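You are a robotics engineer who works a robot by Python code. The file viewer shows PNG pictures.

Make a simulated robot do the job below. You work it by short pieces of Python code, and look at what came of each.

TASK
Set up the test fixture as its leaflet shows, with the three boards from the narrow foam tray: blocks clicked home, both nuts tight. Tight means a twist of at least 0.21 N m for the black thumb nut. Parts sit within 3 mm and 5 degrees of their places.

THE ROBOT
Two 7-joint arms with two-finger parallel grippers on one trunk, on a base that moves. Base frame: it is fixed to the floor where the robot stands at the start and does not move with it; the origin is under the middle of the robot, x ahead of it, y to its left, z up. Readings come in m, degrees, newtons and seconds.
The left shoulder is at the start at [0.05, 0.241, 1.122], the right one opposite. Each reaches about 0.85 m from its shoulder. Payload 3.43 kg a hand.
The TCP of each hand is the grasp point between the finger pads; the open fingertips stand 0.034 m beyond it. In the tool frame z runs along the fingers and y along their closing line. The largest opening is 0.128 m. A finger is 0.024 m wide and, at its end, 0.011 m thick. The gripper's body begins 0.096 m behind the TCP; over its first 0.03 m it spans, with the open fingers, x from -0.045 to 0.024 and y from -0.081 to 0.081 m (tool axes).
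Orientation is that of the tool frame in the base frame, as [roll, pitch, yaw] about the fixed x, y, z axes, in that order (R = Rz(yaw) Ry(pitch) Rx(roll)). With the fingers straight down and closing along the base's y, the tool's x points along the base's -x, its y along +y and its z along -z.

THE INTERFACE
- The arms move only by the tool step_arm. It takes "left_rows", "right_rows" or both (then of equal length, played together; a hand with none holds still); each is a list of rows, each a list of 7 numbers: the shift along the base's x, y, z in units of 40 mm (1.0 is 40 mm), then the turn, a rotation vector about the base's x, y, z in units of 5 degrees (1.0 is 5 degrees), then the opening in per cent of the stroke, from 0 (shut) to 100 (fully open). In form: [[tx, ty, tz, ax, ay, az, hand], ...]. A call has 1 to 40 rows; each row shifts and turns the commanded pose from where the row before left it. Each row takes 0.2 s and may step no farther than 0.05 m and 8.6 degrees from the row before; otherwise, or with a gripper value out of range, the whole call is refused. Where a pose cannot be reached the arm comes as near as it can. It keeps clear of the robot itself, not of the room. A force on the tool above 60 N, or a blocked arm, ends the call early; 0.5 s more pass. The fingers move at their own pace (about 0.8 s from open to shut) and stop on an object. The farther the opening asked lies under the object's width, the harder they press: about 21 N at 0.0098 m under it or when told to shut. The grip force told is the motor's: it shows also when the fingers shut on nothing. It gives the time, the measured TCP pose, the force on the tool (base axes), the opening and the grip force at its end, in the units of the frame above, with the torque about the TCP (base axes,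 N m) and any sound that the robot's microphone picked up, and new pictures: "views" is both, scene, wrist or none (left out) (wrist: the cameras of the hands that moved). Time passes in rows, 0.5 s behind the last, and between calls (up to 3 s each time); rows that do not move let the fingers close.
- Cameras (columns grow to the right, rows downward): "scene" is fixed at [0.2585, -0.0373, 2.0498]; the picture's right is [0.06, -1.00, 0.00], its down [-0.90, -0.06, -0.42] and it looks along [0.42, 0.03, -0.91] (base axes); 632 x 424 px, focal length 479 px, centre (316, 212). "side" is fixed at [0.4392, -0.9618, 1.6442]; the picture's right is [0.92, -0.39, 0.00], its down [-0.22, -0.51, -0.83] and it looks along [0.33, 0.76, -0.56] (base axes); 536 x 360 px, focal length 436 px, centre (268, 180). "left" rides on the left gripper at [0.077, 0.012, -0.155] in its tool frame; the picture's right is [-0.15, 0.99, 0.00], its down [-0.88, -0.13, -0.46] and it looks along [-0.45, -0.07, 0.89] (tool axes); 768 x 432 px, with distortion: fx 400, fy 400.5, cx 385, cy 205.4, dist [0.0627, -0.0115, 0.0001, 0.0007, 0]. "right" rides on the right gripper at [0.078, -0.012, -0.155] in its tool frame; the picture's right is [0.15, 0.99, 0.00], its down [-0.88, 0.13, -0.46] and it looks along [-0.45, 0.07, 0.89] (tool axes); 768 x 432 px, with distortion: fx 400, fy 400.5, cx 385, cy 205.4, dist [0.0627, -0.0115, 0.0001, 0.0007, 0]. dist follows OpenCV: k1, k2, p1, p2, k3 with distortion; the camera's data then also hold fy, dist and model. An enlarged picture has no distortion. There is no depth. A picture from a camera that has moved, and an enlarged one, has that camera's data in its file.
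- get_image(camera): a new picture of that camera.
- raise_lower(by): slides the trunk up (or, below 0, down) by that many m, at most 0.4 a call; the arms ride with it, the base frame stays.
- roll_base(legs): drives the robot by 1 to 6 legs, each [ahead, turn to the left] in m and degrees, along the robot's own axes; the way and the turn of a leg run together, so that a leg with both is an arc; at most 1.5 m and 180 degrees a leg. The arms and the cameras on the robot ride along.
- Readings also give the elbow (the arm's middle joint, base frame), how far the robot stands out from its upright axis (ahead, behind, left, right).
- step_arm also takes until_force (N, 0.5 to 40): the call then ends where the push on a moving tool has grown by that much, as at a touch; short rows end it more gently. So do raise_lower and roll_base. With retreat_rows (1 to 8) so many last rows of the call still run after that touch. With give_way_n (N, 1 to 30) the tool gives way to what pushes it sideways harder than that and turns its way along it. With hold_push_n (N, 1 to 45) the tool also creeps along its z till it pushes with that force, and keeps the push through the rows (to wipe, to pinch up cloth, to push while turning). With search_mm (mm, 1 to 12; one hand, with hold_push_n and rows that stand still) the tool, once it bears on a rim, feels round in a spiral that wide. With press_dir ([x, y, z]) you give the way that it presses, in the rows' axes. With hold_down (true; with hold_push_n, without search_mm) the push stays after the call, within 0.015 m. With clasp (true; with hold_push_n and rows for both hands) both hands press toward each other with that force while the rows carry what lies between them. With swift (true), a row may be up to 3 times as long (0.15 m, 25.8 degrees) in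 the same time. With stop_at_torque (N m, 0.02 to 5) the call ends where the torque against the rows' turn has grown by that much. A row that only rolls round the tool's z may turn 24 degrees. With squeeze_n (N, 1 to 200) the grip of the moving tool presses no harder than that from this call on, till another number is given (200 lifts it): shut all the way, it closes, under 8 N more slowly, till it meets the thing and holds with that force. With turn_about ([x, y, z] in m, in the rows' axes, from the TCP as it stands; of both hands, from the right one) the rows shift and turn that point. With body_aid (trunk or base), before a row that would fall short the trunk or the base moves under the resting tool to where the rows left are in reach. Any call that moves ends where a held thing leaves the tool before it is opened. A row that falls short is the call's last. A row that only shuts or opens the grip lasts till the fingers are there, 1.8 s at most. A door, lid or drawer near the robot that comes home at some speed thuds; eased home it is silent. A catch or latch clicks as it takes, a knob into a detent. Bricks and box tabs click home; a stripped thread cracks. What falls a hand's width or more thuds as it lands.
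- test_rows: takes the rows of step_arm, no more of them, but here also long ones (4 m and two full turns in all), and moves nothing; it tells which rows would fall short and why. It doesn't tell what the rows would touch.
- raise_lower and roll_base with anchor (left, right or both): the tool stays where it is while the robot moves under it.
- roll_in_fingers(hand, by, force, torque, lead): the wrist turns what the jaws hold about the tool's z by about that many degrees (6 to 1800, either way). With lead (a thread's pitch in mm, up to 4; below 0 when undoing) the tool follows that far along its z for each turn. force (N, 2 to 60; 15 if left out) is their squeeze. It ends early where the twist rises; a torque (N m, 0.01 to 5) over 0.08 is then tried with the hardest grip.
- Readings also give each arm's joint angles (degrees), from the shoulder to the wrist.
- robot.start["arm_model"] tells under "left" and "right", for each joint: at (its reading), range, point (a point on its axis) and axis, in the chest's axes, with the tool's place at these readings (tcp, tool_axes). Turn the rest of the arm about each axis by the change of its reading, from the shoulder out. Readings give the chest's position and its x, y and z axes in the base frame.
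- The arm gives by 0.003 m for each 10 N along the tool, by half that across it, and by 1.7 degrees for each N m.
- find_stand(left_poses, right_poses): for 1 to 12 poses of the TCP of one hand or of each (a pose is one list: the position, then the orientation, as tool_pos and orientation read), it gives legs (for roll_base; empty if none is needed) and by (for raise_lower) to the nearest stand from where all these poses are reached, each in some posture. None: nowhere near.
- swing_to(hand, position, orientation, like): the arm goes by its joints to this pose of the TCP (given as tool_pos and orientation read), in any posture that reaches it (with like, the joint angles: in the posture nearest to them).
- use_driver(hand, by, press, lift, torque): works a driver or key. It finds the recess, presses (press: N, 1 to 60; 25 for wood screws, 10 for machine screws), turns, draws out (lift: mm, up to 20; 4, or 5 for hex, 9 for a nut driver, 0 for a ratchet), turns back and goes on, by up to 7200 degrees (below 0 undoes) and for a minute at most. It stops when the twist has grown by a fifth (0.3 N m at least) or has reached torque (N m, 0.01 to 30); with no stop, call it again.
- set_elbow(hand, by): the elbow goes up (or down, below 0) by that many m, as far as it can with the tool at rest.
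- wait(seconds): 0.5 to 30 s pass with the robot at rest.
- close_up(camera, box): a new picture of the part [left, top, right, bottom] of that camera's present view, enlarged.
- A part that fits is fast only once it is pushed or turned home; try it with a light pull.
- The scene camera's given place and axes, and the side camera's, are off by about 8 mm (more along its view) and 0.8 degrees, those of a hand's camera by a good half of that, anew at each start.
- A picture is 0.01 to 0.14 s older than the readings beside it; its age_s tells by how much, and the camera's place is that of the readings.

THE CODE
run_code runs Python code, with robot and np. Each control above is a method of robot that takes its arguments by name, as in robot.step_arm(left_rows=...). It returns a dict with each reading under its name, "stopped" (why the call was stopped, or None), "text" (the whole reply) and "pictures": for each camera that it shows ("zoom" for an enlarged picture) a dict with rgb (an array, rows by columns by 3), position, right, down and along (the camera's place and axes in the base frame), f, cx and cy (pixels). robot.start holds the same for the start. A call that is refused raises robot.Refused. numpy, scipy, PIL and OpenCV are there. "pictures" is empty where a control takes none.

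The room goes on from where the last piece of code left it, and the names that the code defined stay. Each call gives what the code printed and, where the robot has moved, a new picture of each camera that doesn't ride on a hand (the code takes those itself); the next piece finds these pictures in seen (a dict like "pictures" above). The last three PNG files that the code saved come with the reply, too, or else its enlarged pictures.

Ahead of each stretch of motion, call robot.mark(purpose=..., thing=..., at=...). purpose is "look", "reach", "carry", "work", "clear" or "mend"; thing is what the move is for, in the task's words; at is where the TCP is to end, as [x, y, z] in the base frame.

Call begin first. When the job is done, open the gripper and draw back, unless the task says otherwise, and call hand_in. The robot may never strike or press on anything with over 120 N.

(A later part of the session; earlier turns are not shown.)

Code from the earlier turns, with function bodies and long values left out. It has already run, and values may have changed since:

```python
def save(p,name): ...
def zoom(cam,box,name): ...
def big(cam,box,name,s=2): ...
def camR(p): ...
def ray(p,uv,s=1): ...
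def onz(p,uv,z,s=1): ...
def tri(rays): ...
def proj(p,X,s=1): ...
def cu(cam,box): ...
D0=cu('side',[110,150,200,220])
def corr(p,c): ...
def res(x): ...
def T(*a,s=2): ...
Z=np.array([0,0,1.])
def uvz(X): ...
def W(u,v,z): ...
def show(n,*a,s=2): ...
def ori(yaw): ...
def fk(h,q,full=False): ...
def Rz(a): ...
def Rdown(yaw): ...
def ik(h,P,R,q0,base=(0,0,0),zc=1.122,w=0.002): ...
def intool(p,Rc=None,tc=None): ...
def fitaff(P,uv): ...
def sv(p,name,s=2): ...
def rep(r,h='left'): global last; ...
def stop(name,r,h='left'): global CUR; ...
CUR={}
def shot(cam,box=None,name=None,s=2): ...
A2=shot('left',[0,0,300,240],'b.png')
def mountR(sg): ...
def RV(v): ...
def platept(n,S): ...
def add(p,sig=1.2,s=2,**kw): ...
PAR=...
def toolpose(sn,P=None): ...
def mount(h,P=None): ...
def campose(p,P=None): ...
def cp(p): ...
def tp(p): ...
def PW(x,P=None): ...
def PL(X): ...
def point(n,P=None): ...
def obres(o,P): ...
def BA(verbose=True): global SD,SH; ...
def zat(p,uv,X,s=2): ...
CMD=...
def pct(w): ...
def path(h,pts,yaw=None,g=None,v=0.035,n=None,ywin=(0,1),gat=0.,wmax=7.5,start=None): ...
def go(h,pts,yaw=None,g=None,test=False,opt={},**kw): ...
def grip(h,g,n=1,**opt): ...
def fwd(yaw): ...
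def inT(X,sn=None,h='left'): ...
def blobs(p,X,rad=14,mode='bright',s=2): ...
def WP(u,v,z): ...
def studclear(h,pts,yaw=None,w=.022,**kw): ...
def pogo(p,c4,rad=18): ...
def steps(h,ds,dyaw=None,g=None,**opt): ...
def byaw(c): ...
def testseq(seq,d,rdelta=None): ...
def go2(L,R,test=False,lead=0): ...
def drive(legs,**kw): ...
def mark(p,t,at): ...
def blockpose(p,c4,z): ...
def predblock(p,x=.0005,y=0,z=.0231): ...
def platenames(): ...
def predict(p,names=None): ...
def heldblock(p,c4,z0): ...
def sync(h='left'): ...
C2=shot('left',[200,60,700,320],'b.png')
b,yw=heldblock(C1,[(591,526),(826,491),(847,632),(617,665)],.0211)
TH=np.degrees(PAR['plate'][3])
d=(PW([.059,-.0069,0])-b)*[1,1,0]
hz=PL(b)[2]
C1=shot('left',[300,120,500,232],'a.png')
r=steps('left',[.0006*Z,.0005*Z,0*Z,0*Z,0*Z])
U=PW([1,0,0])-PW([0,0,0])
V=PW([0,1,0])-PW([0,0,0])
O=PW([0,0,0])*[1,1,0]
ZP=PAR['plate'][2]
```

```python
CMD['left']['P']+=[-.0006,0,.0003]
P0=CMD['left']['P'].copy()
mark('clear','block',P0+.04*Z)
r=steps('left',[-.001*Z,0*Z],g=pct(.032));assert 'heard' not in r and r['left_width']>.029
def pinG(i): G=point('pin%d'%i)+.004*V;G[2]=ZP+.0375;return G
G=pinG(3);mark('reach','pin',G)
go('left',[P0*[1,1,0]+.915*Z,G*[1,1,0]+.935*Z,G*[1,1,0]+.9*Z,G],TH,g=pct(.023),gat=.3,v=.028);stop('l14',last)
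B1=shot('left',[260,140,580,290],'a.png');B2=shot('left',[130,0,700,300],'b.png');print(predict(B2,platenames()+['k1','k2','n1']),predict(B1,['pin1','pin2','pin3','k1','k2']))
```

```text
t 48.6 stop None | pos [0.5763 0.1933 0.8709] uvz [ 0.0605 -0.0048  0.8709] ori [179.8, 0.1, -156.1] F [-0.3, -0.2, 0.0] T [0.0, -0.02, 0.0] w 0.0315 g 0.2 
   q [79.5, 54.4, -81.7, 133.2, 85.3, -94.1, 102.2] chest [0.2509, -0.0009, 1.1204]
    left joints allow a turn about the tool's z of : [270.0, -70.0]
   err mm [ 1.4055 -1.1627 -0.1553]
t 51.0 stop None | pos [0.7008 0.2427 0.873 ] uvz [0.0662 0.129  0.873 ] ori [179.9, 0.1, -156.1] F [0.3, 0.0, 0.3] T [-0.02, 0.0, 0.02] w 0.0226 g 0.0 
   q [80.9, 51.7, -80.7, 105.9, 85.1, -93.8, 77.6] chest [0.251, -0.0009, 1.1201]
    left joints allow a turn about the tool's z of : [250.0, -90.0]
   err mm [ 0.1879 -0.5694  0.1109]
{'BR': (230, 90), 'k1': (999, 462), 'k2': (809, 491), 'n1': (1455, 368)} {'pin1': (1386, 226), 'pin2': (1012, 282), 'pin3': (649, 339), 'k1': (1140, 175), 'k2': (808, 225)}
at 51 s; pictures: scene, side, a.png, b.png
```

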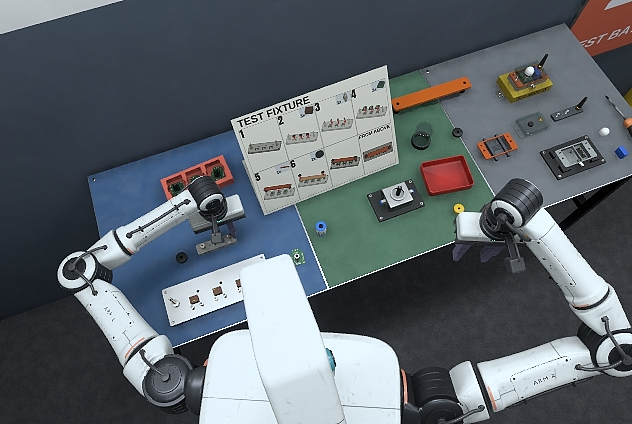

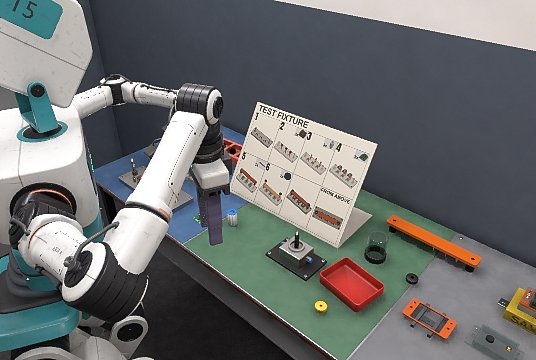

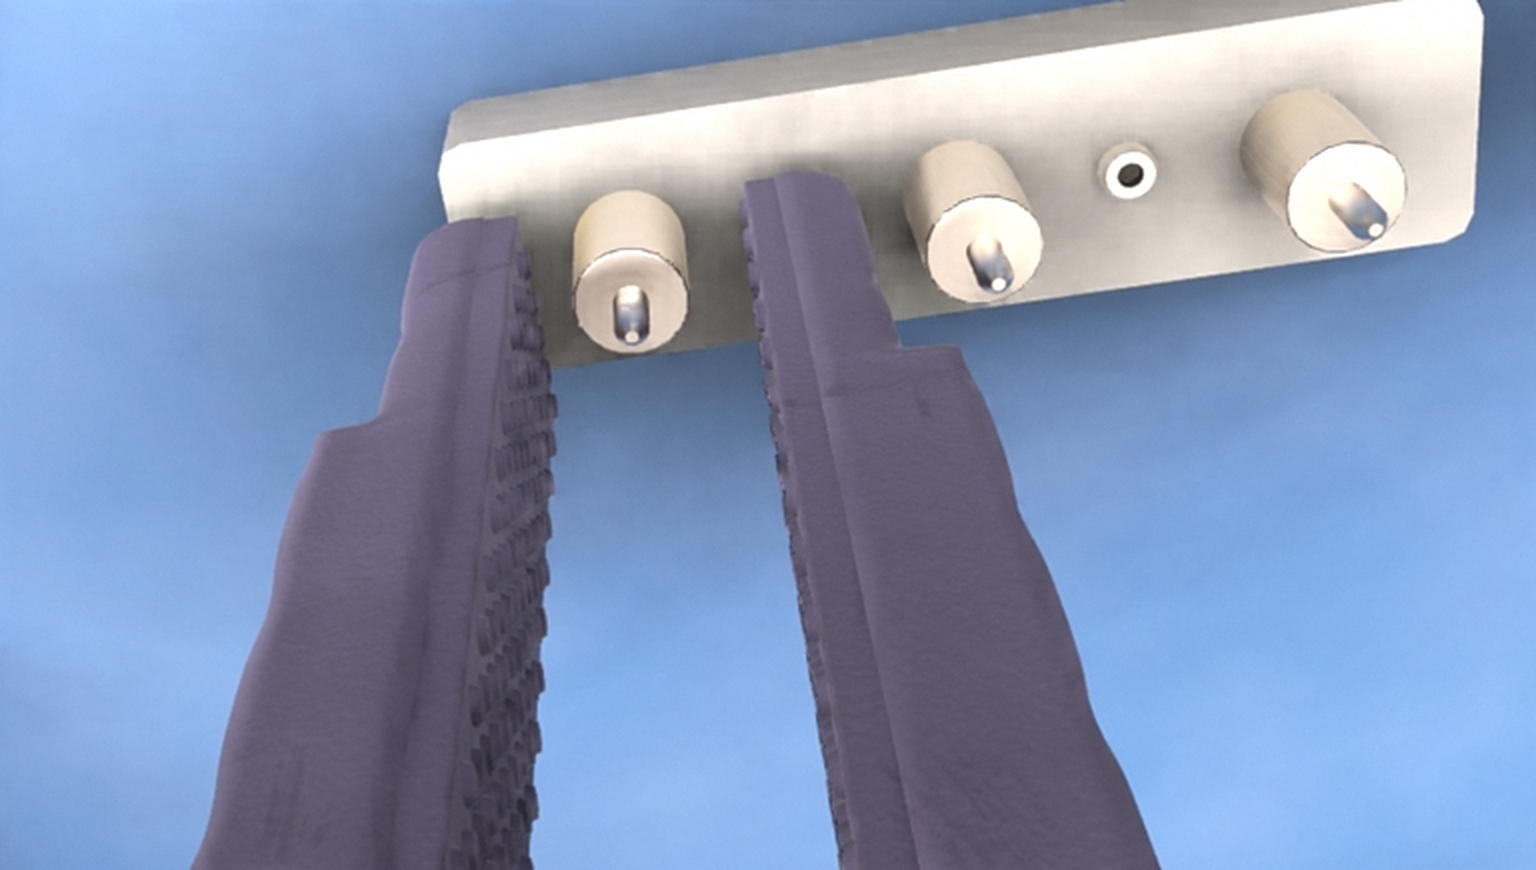

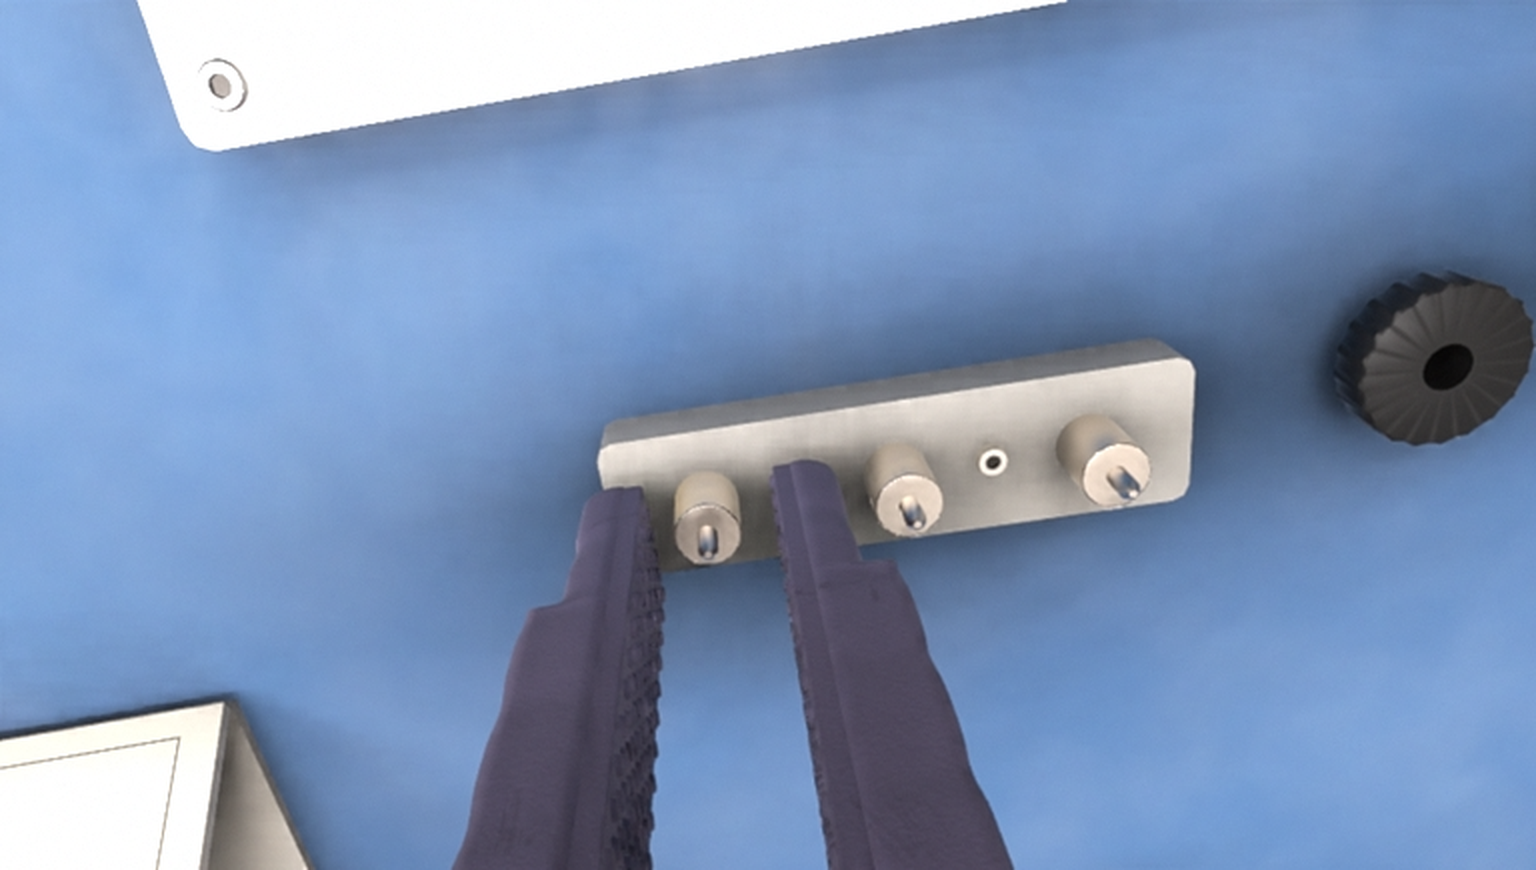

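```python
add(B1,sig=1.5,pin1=(1375,231),pin2=(999,284),pin3=(632,338),k1=(1130,175));add(B2,BR=(220,86),n1=(1448,367))
BA(False)
for i in(1,2,3): print(PL(point('pin%d'%i))*1e3)
print(inT(point('pin3'))*1e3,PL(toolpose('l14')[0])*1e3,PL(CMD['left']['P'])*1e3)
print('shoulder',(zat(B1,(1347,196),point('pin1'))-PAR['plate'][2])*1e3,(zat(B1,(631,301),point('pin3'))-PAR['plate'][2])*1e3,'dia',np.linalg.norm(onz(cp(B1),(573,305),.8486,2)-onz(cp(B1),(689,296),.8486,2)))
print('nut',PL(point('n1'))*1e3)
print('leaflet corner',PL(onz(cp(B2),(226,701),.82,2)))
B3=shot('left',[330,160,460,233],'a.png')
```

```text
chi2 261.8 n 450 bad [('side', None, 'B1', array([-6.8,  1. ]))]
[ -6.0593 124.8275  21.4586]
[ 29.8602 124.8976  21.3028]
[ 65.9594 125.0075  21.4441]
[ 4.6734 -0.9254 15.6717] [ 65.0825 129.6306  37.1335] [ 65.2314 129.4695  37.3656]
shoulder 13.144817116032549 12.675031655587144 dia 0.011917025591052987
nut [-69.5365 119.7215  -0.9451]
leaflet corner [ 0.1807  0.1614 -0.0155]
at 51 s; pictures: a.png
```

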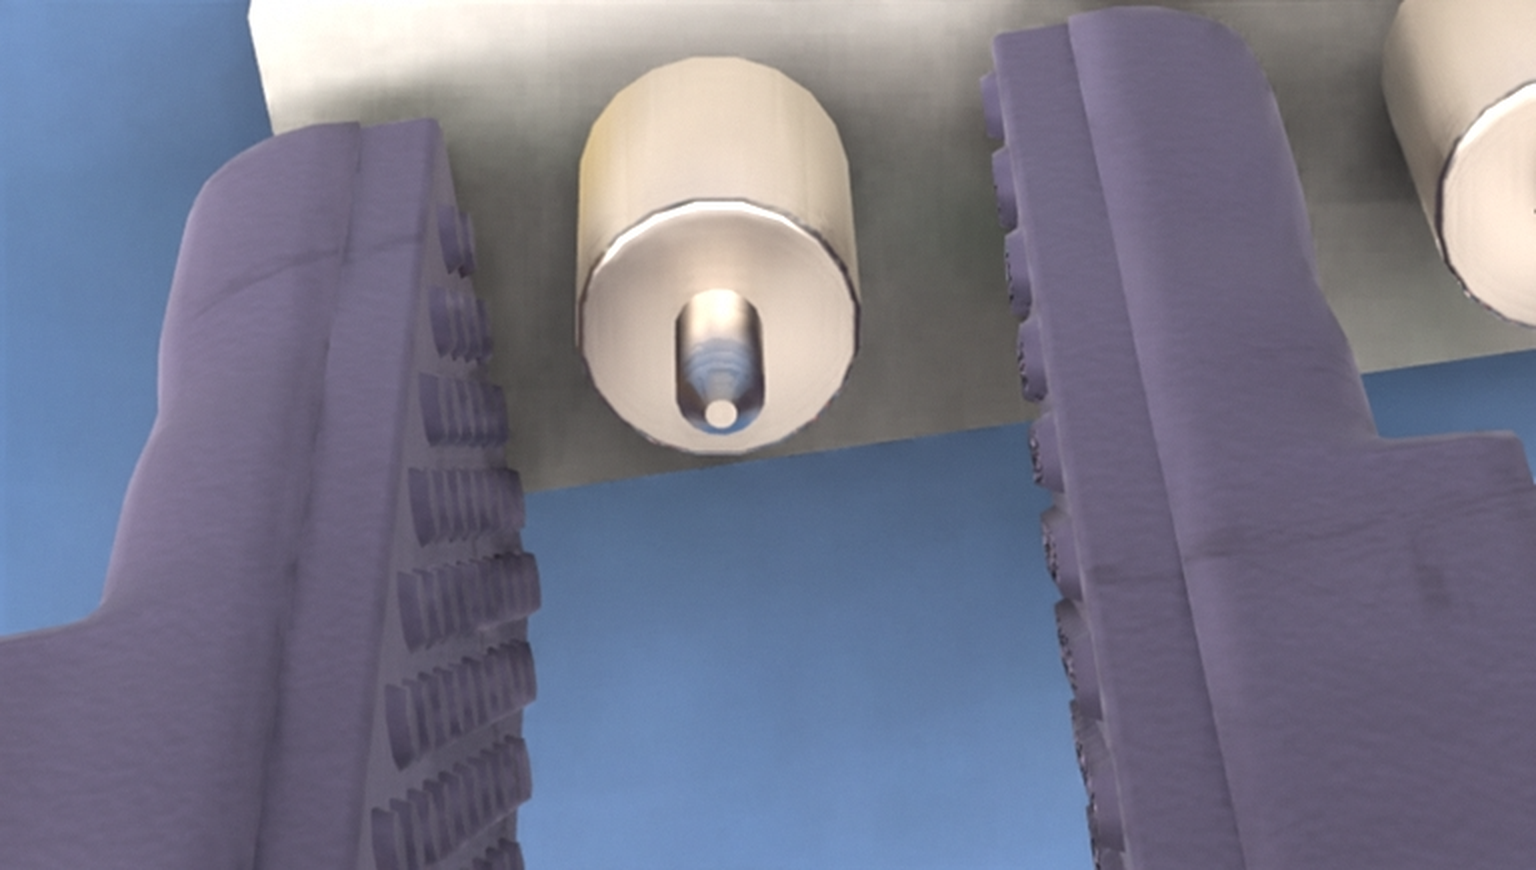

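```python
def upd():
    global U,V,O,ZP,TH
    U=PW([1,0,0])-PW([0,0,0]);V=PW([0,1,0])-PW([0,0,0]);O=PW([0,0,0])*[1,1,0];ZP=PAR['plate'][2];TH=float(np.degrees(PAR['plate'][3]))
upd()
def atz(P,z): return np.array([P[0],P[1],z])
r=steps('left',[.0008*U,0*Z],g=0);assert .009<r['left_width']<.014
def pincarry(i,x):
    P0=CMD['left']['P'].copy();H=point('h%d'%i)+x*V
    mark('carry','pin',atz(H,ZP+.039))
    go('left',[atz(P0,.892),atz(P0,.915),atz(H,.915),atz(H,ZP+.054)],TH,v=.022)
pincarry(3,.0047);stop('l15',last)
C1=shot('left',[300,90,540,225],'a.png');C2=shot('left',[200,20,700,300],'b.png');C3=shot('left',[330,160,460,233],'c.png')
print(predict(C2))
```

```text
t 52.0 stop None | pos [0.7012 0.2423 0.8728] uvz [0.0664 0.1296 0.8728] ori [179.9, 0.1, -156.1] F [-0.4, 0.8, -0.5] T [0.04, -0.02, 0.03] w 0.0107 g 20.6 
   q [81.0, 51.5, -80.7, 105.9, 85.1, -93.8, 77.8] chest [0.251, -0.0009, 1.1201]
    left joints allow a turn about the tool's z of : [250.0, -90.0]
   err mm [ 0.2621 -0.2388 -0.0891]
t 54.4 stop None | pos [0.6023 0.192  0.8889] uvz [0.072  0.0188 0.8889] ori [179.9, 0.1, -156.1] F [0.5, 1.0, 0.0] T [-0.03, -0.02, 0.0] w 0.0107 g 21.1 
   q [82.3, 52.3, -80.1, 127.7, 88.6, -96.0, 99.0] chest [0.2512, 0.0005, 1.1193]
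    left joints allow a turn about the tool's z of : [270.0, -70.0]
   err mm [ 0.2952  0.6538 -0.6234]
{'FR': (185, 193), 'BR': (314, 628), 'sR': (288, 571), 'h1': (1310, 339), 'h2': (945, 394), 'h3': (595, 447), 'p1b': (1407, 118), 'p2a': (1134, 163), 'p2b': (966, 190), 'p3a': (707, 232), 'p3b': (546, 258), 'g1a': (1462, 207), 'g1b': (1397, 218), 'g2a': (1066, 270), 'g2b': (1004, 279), 'g3a': (687, 329), 'g3b': (627, 338)}
at 54 s; pictures: scene, side, a.png, b.png, c.png
```

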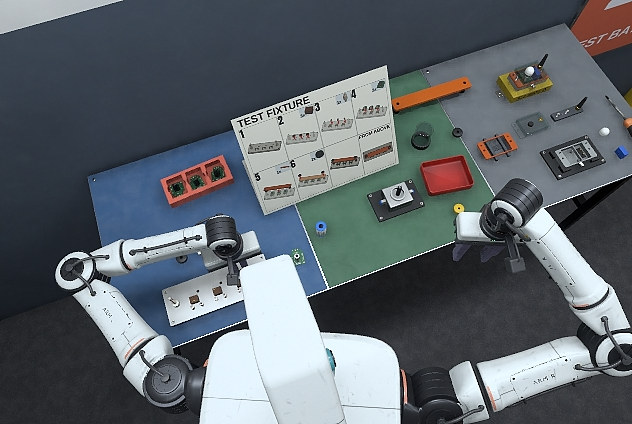

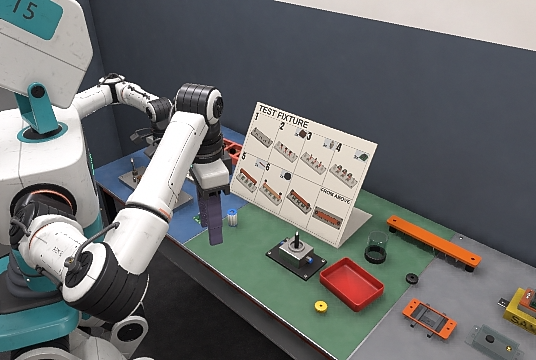

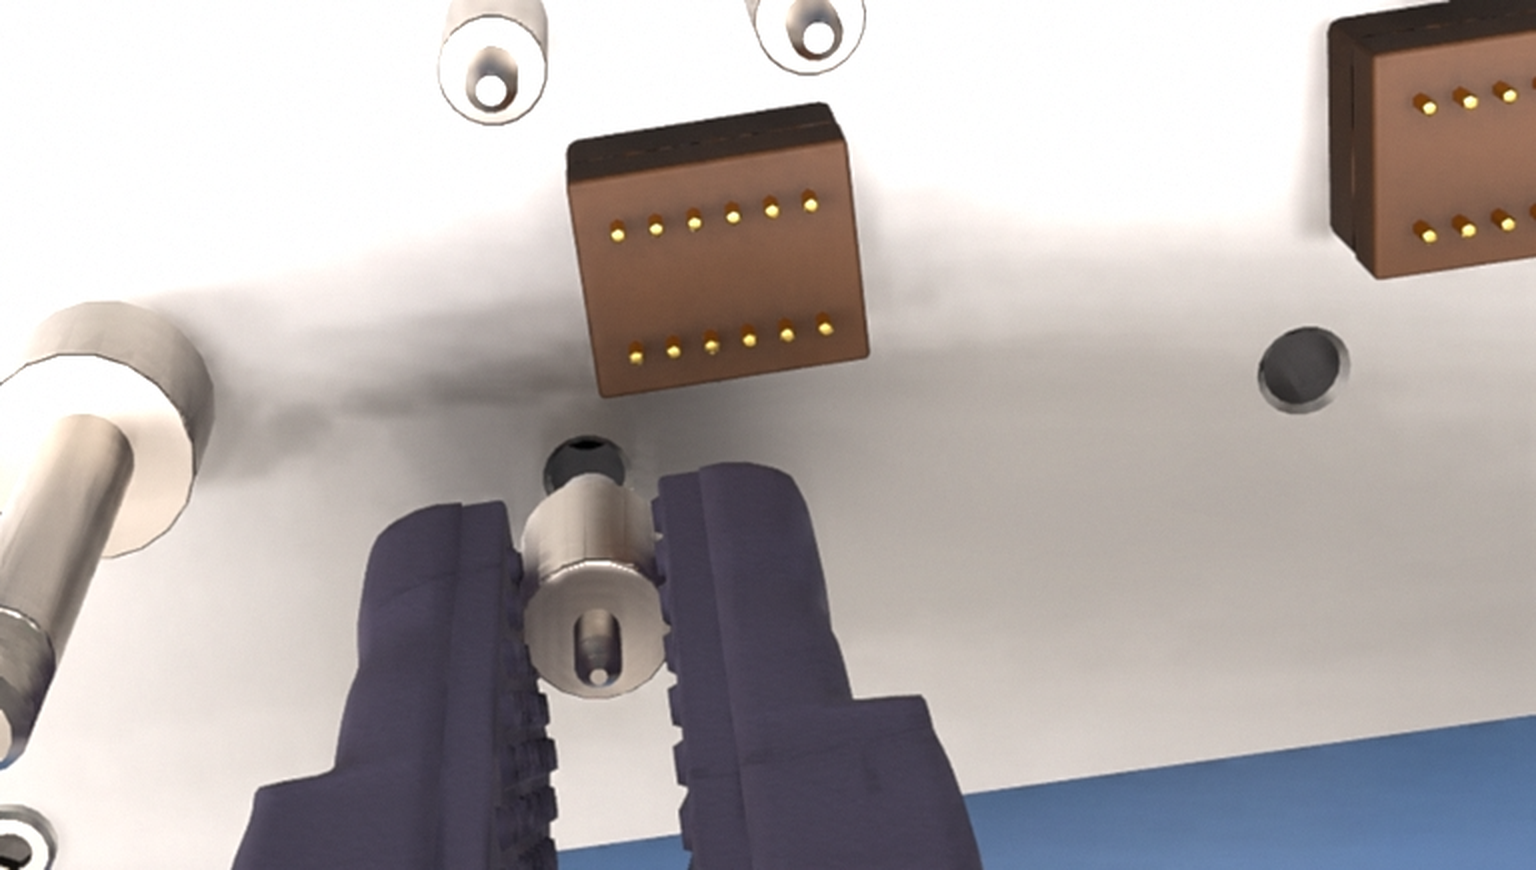

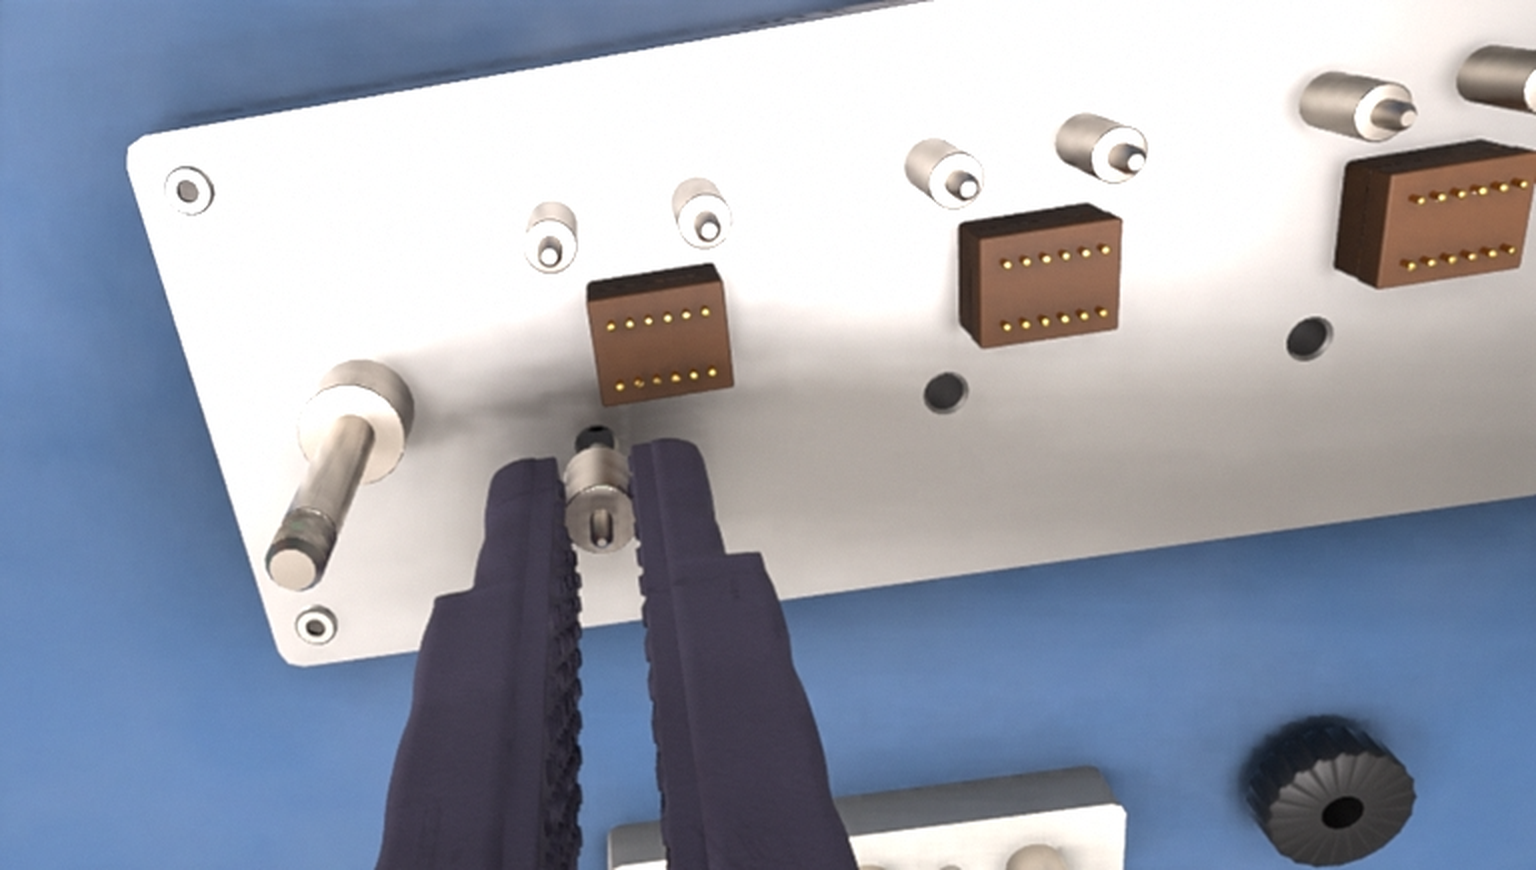

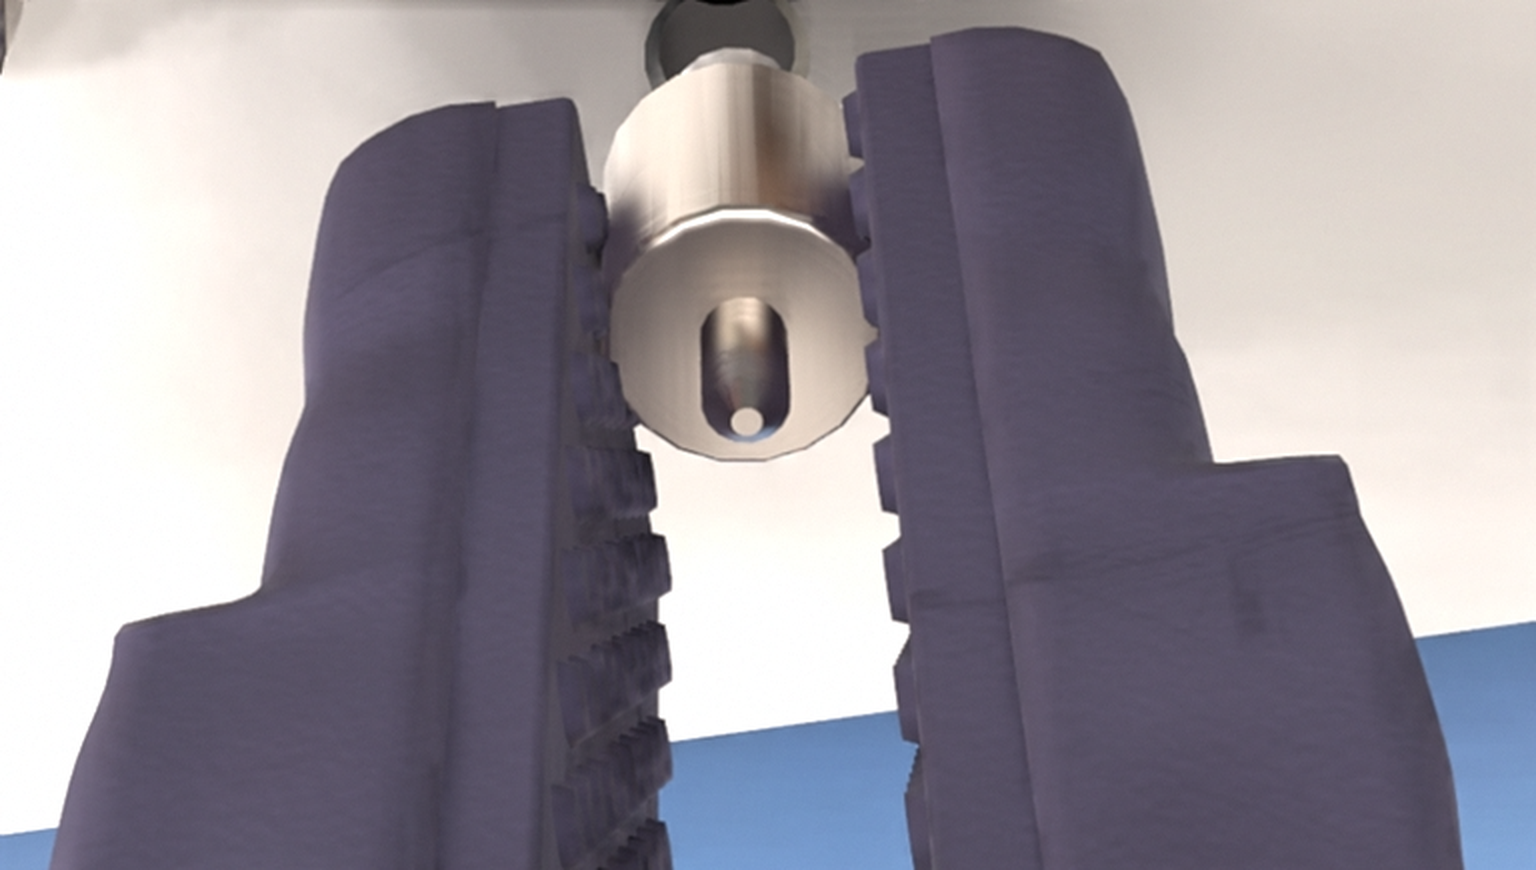

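```python
add(C1,sig=2,p3b=(491,91),p3a=(818,38),h2=(1304,370));add(C2,FR=(188,190),BR=(315,627),sR=(293,568),h1=(1310,339),p1b=(1408,117),p2a=(1136,162),p2b=(968,188),n1=(1343,813))
BA(False);upd()
def pindown(i,p,uv,z):
    x=onz(tp(p),uv,z,2);t,R=toolpose(CUR['left']);b=t+R@(x+[0,0,.031]);print('in tool',x*1e3,'spigot',PL(b)*1e3,'cmd',PL(CMD['left']['P'])*1e3,PL(t)*1e3)
    d=(point('h%d'%i)-b)*[1,1,0];print(d*1e3);assert np.linalg.norm(d)<.0025
    sync();hz=PL(t)[2]-z-.0234
    return steps('left',[d*.6-.002*Z,d*.4-.002*Z]+[-(hz-.004+.002)/6*Z]*6+[0*Z]*2,until_force=10)
pindown(3,C3,(746,421),.0157);stop('l16',last)
C1=shot('left',[300,90,540,225],'a.png');C3=shot('left',[330,160,460,233],'c.png');print(predict(C1))
```

```text
chi2 274.1 n 472 bad [('side', None, 'B1', array([-6.7,  1. ]))]
in tool [ 4.2206 -0.0145 15.7   ] spigot [72.2973 14.684   7.1567] cmd [72.5155 18.2731 54.0816] [72.3989 18.7904 53.8668]
[-0.9252 -0.6293 -0.    ]
t 56.6 stop None | pos [0.6021 0.19   0.8744] uvz [0.0738 0.0178 0.8744] ori [179.9, 0.3, -156.0] F [2.6, 2.0, 4.0] T [0.04, -0.07, 0.01] w 0.0107 g 20.7 
   q [80.5, 52.3, -81.2, 128.1, 85.9, -94.6, 99.1] chest [0.2512, 0.0005, 1.1194]
    left_mean force : [2.7, 1.61, 3.93]
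    right_mean force : [-0.25, 0.05, -0.01]
    left joints allow a turn about the tool's z of : [270.0, -70.0]
   err mm [ 0.5954 -1.0339  1.8582]
{'h2': (1370, 438), 'h3': (609, 550), 'p2b': (1434, 5), 'p3a': (861, 96), 'p3b': (509, 152), 'g2b': (1504, 194), 'g3a': (811, 300), 'g3b': (681, 320)}
at 57 s; pictures: scene, side, a.png, c.png
```

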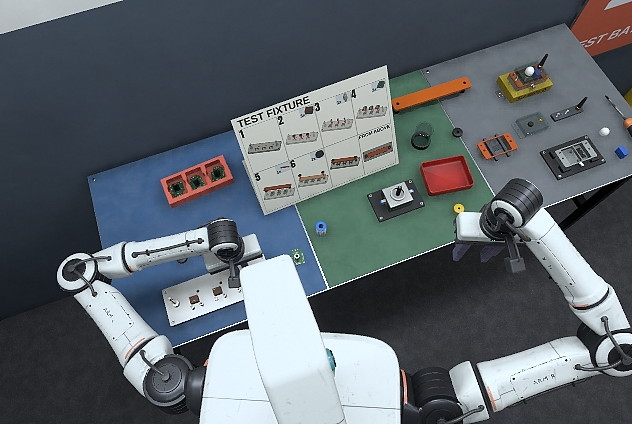

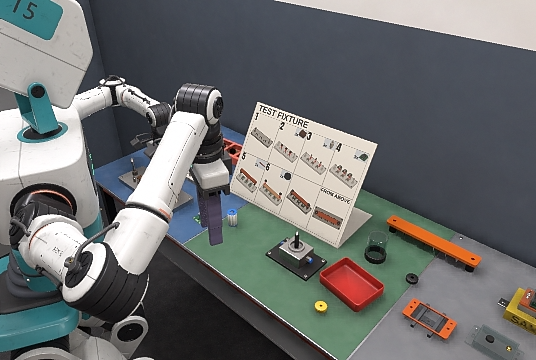

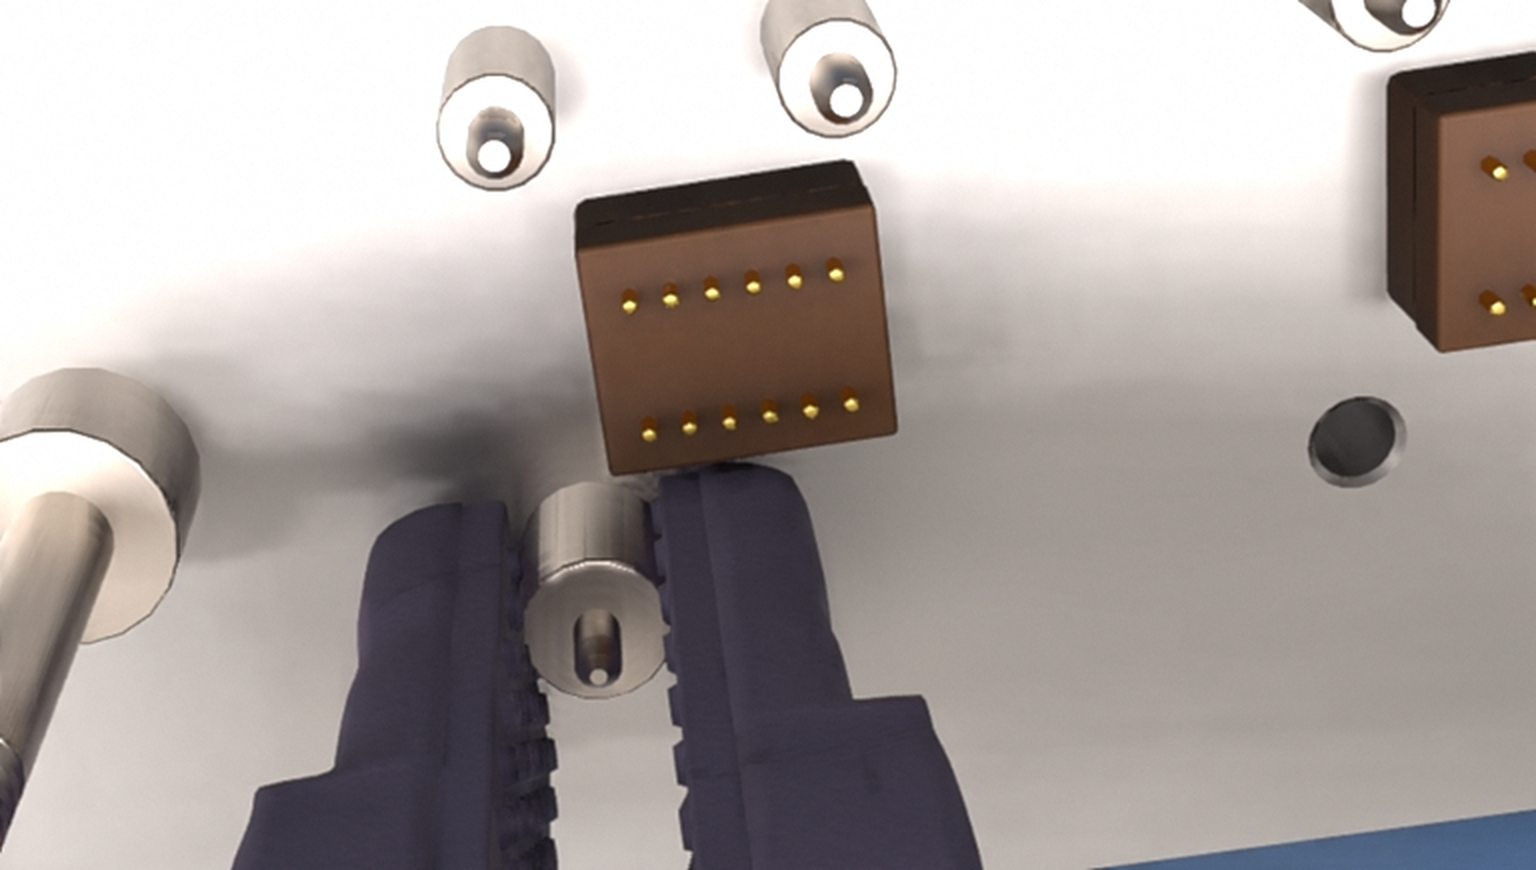

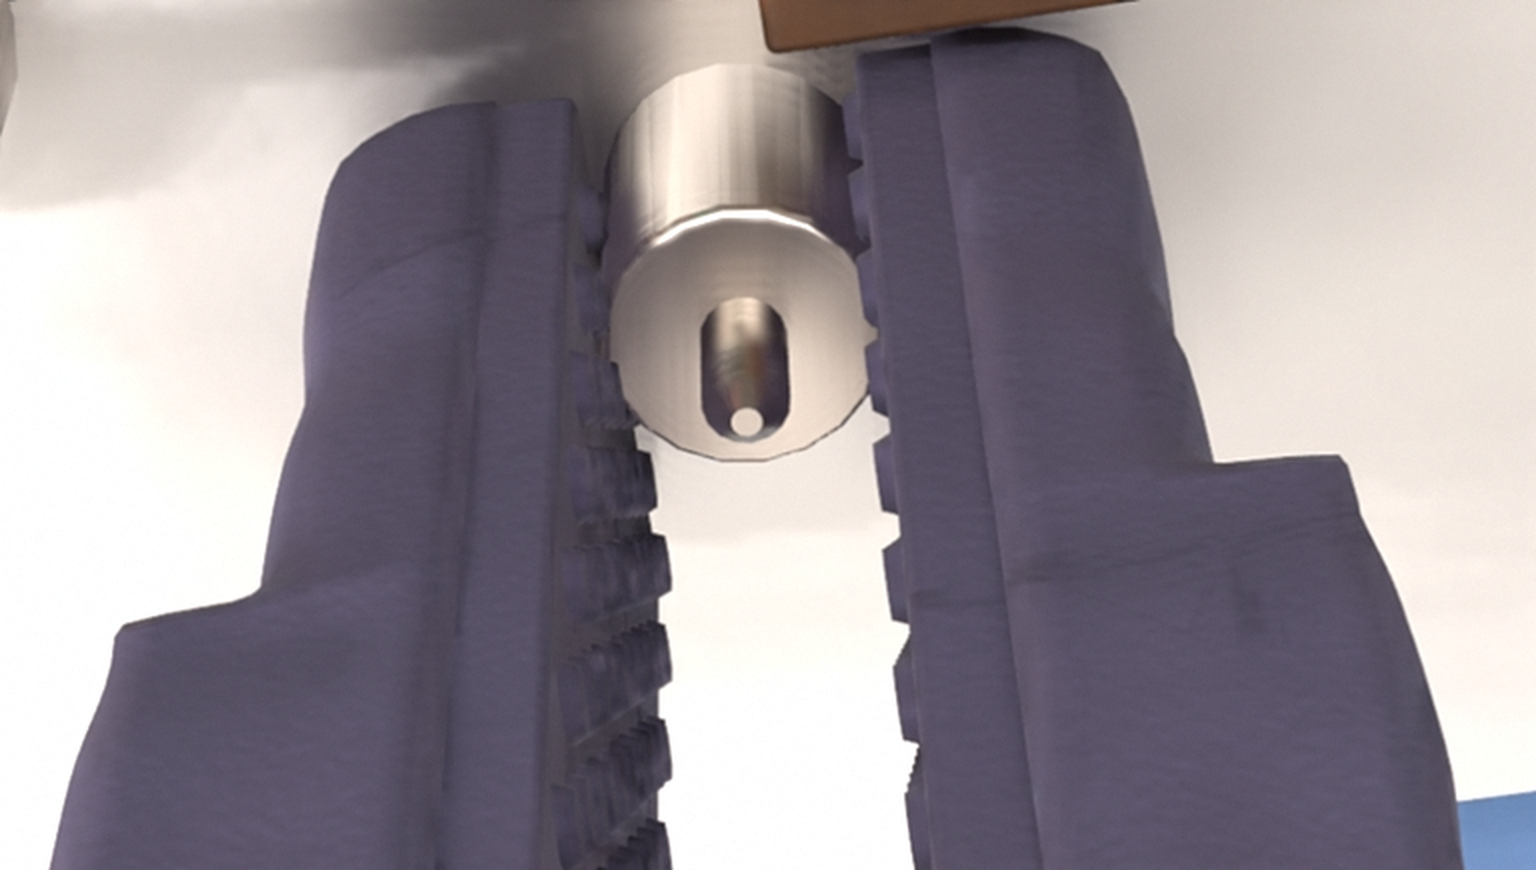

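```python
mark('work','pin',CMD['left']['P'])
r=steps('left',[-.0015*Z+.0005*V,-.0015*Z,0*Z,0*Z,0*Z],until_force=15)
C1b=shot('left',[300,90,540,225],'a.png')
print(blobs(C1,[(629,305),(851,404),(1499,172)]),blobs(C1b,[(629,305),(851,404),(1499,172)]))
```

```text
t 57.8 stop None | pos [0.6022 0.19   0.8743] uvz [0.0738 0.0179 0.8743] ori [179.9, 0.2, -156.0] F [-0.4, 1.7, 12.8] T [0.04, 0.04, 0.01] w 0.0107 g 21.9 
   q [80.4, 52.3, -81.2, 127.8, 86.0, -94.7, 98.9] chest [0.252, -0.0007, 1.119]
    left_mean force : [-0.35, 2.41, 12.97]
    right_mean force : [0.12, 0.15, 0.0]
    left joints allow a turn about the tool's z of : [270.0, -70.0]
   err mm [ 0.2388 -1.2375  4.7582]
[[ 628.7841  305.013 ]
 [ 850.3514  402.8941]
 [1498.9972  171.8931]] [[ 629.0463  304.3086]
 [ 850.7398  402.4125]
 [1498.9888  170.123 ]]
at 58 s; pictures: scene, side, a.png
```

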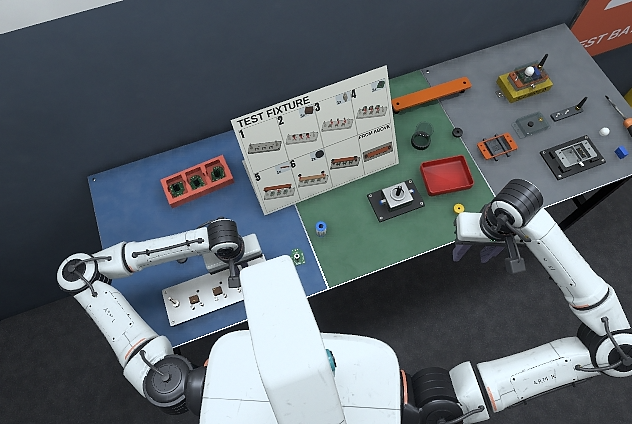

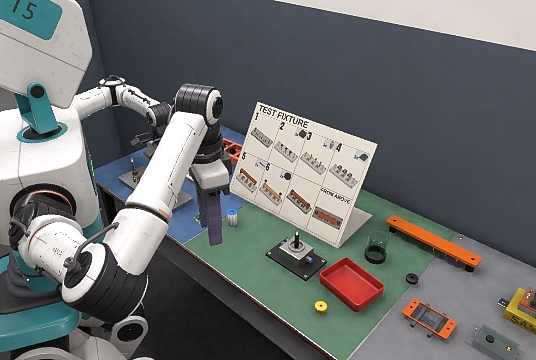

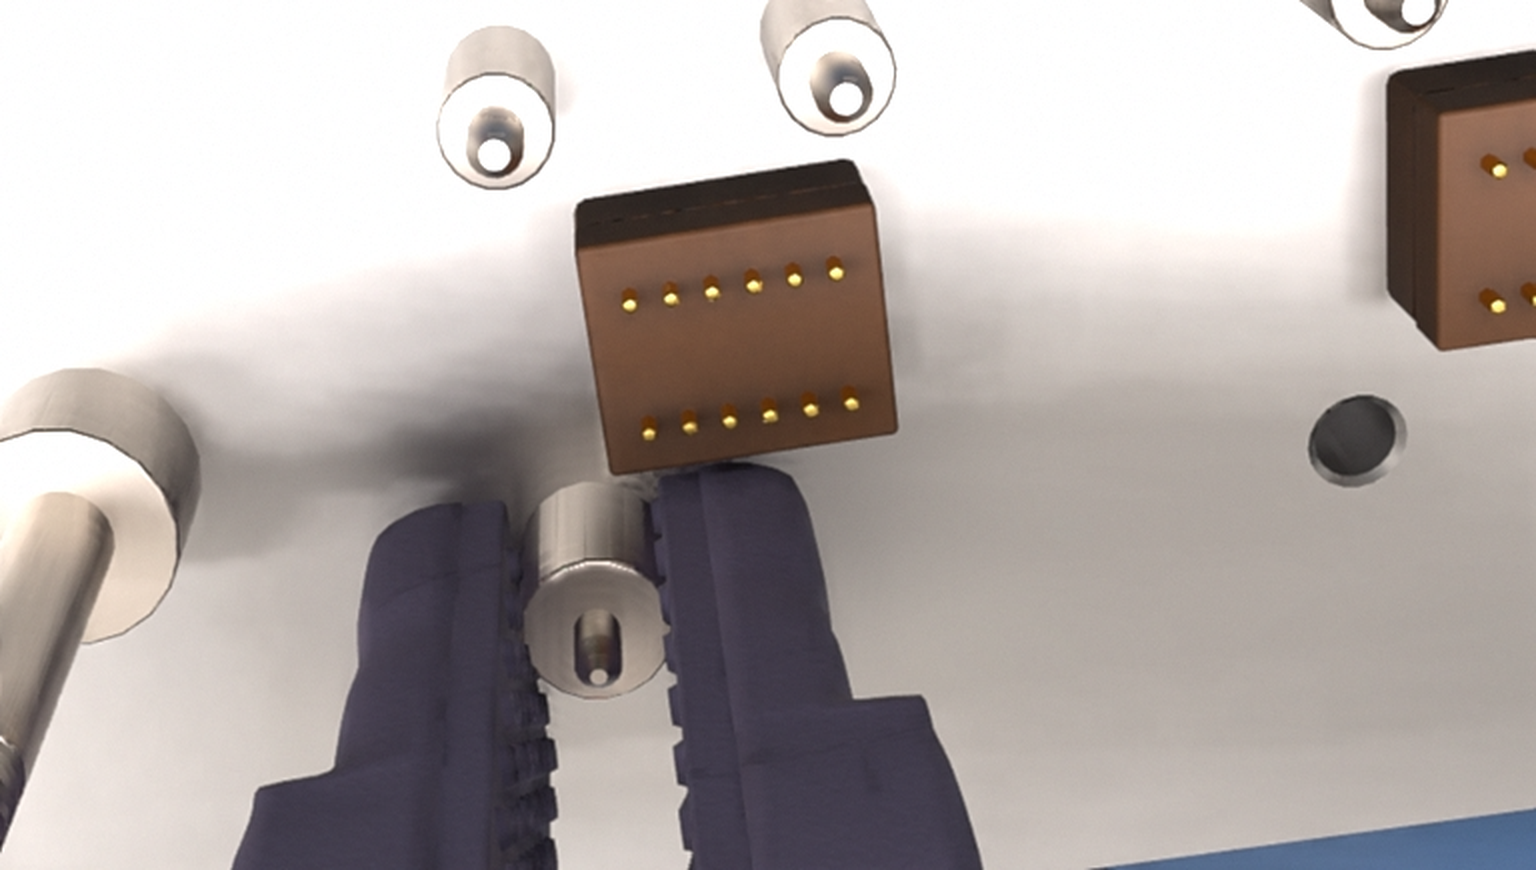

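```python
def nextpin(i,relief,sn):
    P0=CMD['left']['P'].copy();mark('clear','pin',atz(P0,.91))
    r=steps('left',[relief*Z,0*Z],g=pct(.023));assert r['left_width']>.019
    G=pinG(i);mark('reach','pin',G)
    go('left',[atz(P0,.895),atz(P0,.915),atz(G,.915),atz(G,.895),G],TH,v=.026);stop(sn,last)
    global B1
    B1=shot('left',[260,140,580,290],'a.png');print(predict(B1,['pin1','pin2','pin3','k1','k2']))
nextpin(2,.004,'l17')
```

```text
t 58.6 stop None | pos [0.601  0.1915 0.8733] uvz [0.072  0.0174 0.8733] ori [179.9, 0.1, -156.0] F [0.0, 0.4, -0.4] T [-0.04, -0.01, 0.01] w 0.0228 g 0.0 
   q [80.3, 52.2, -81.2, 127.9, 85.9, -94.6, 99.0] chest [0.2519, -0.0001, 1.119]
    left joints allow a turn about the tool's z of : [270.0, -70.0]
   err mm [-0.9612  0.2625 -0.2418]
t 60.9 stop None | pos [0.6857 0.2759 0.8735] uvz [0.0294 0.1291 0.8735] ori [179.8, 0.1, -156.0] F [0.3, 1.1, -0.1] T [0.0, 0.02, -0.01] w 0.0228 g 0.1 
   q [78.9, 58.0, -79.0, 109.3, 84.8, -93.5, 74.5] chest [0.2524, 0.0001, 1.1254]
    left joints allow a turn about the tool's z of : [240.0, -90.0]
   err mm [-0.027   0.5439  0.5582]
{'pin1': (1000, 284), 'pin2': (637, 337), 'pin3': (282, 389), 'k1': (796, 226), 'k2': (473, 274)}
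at 61 s; pictures: scene, side, a.png
```

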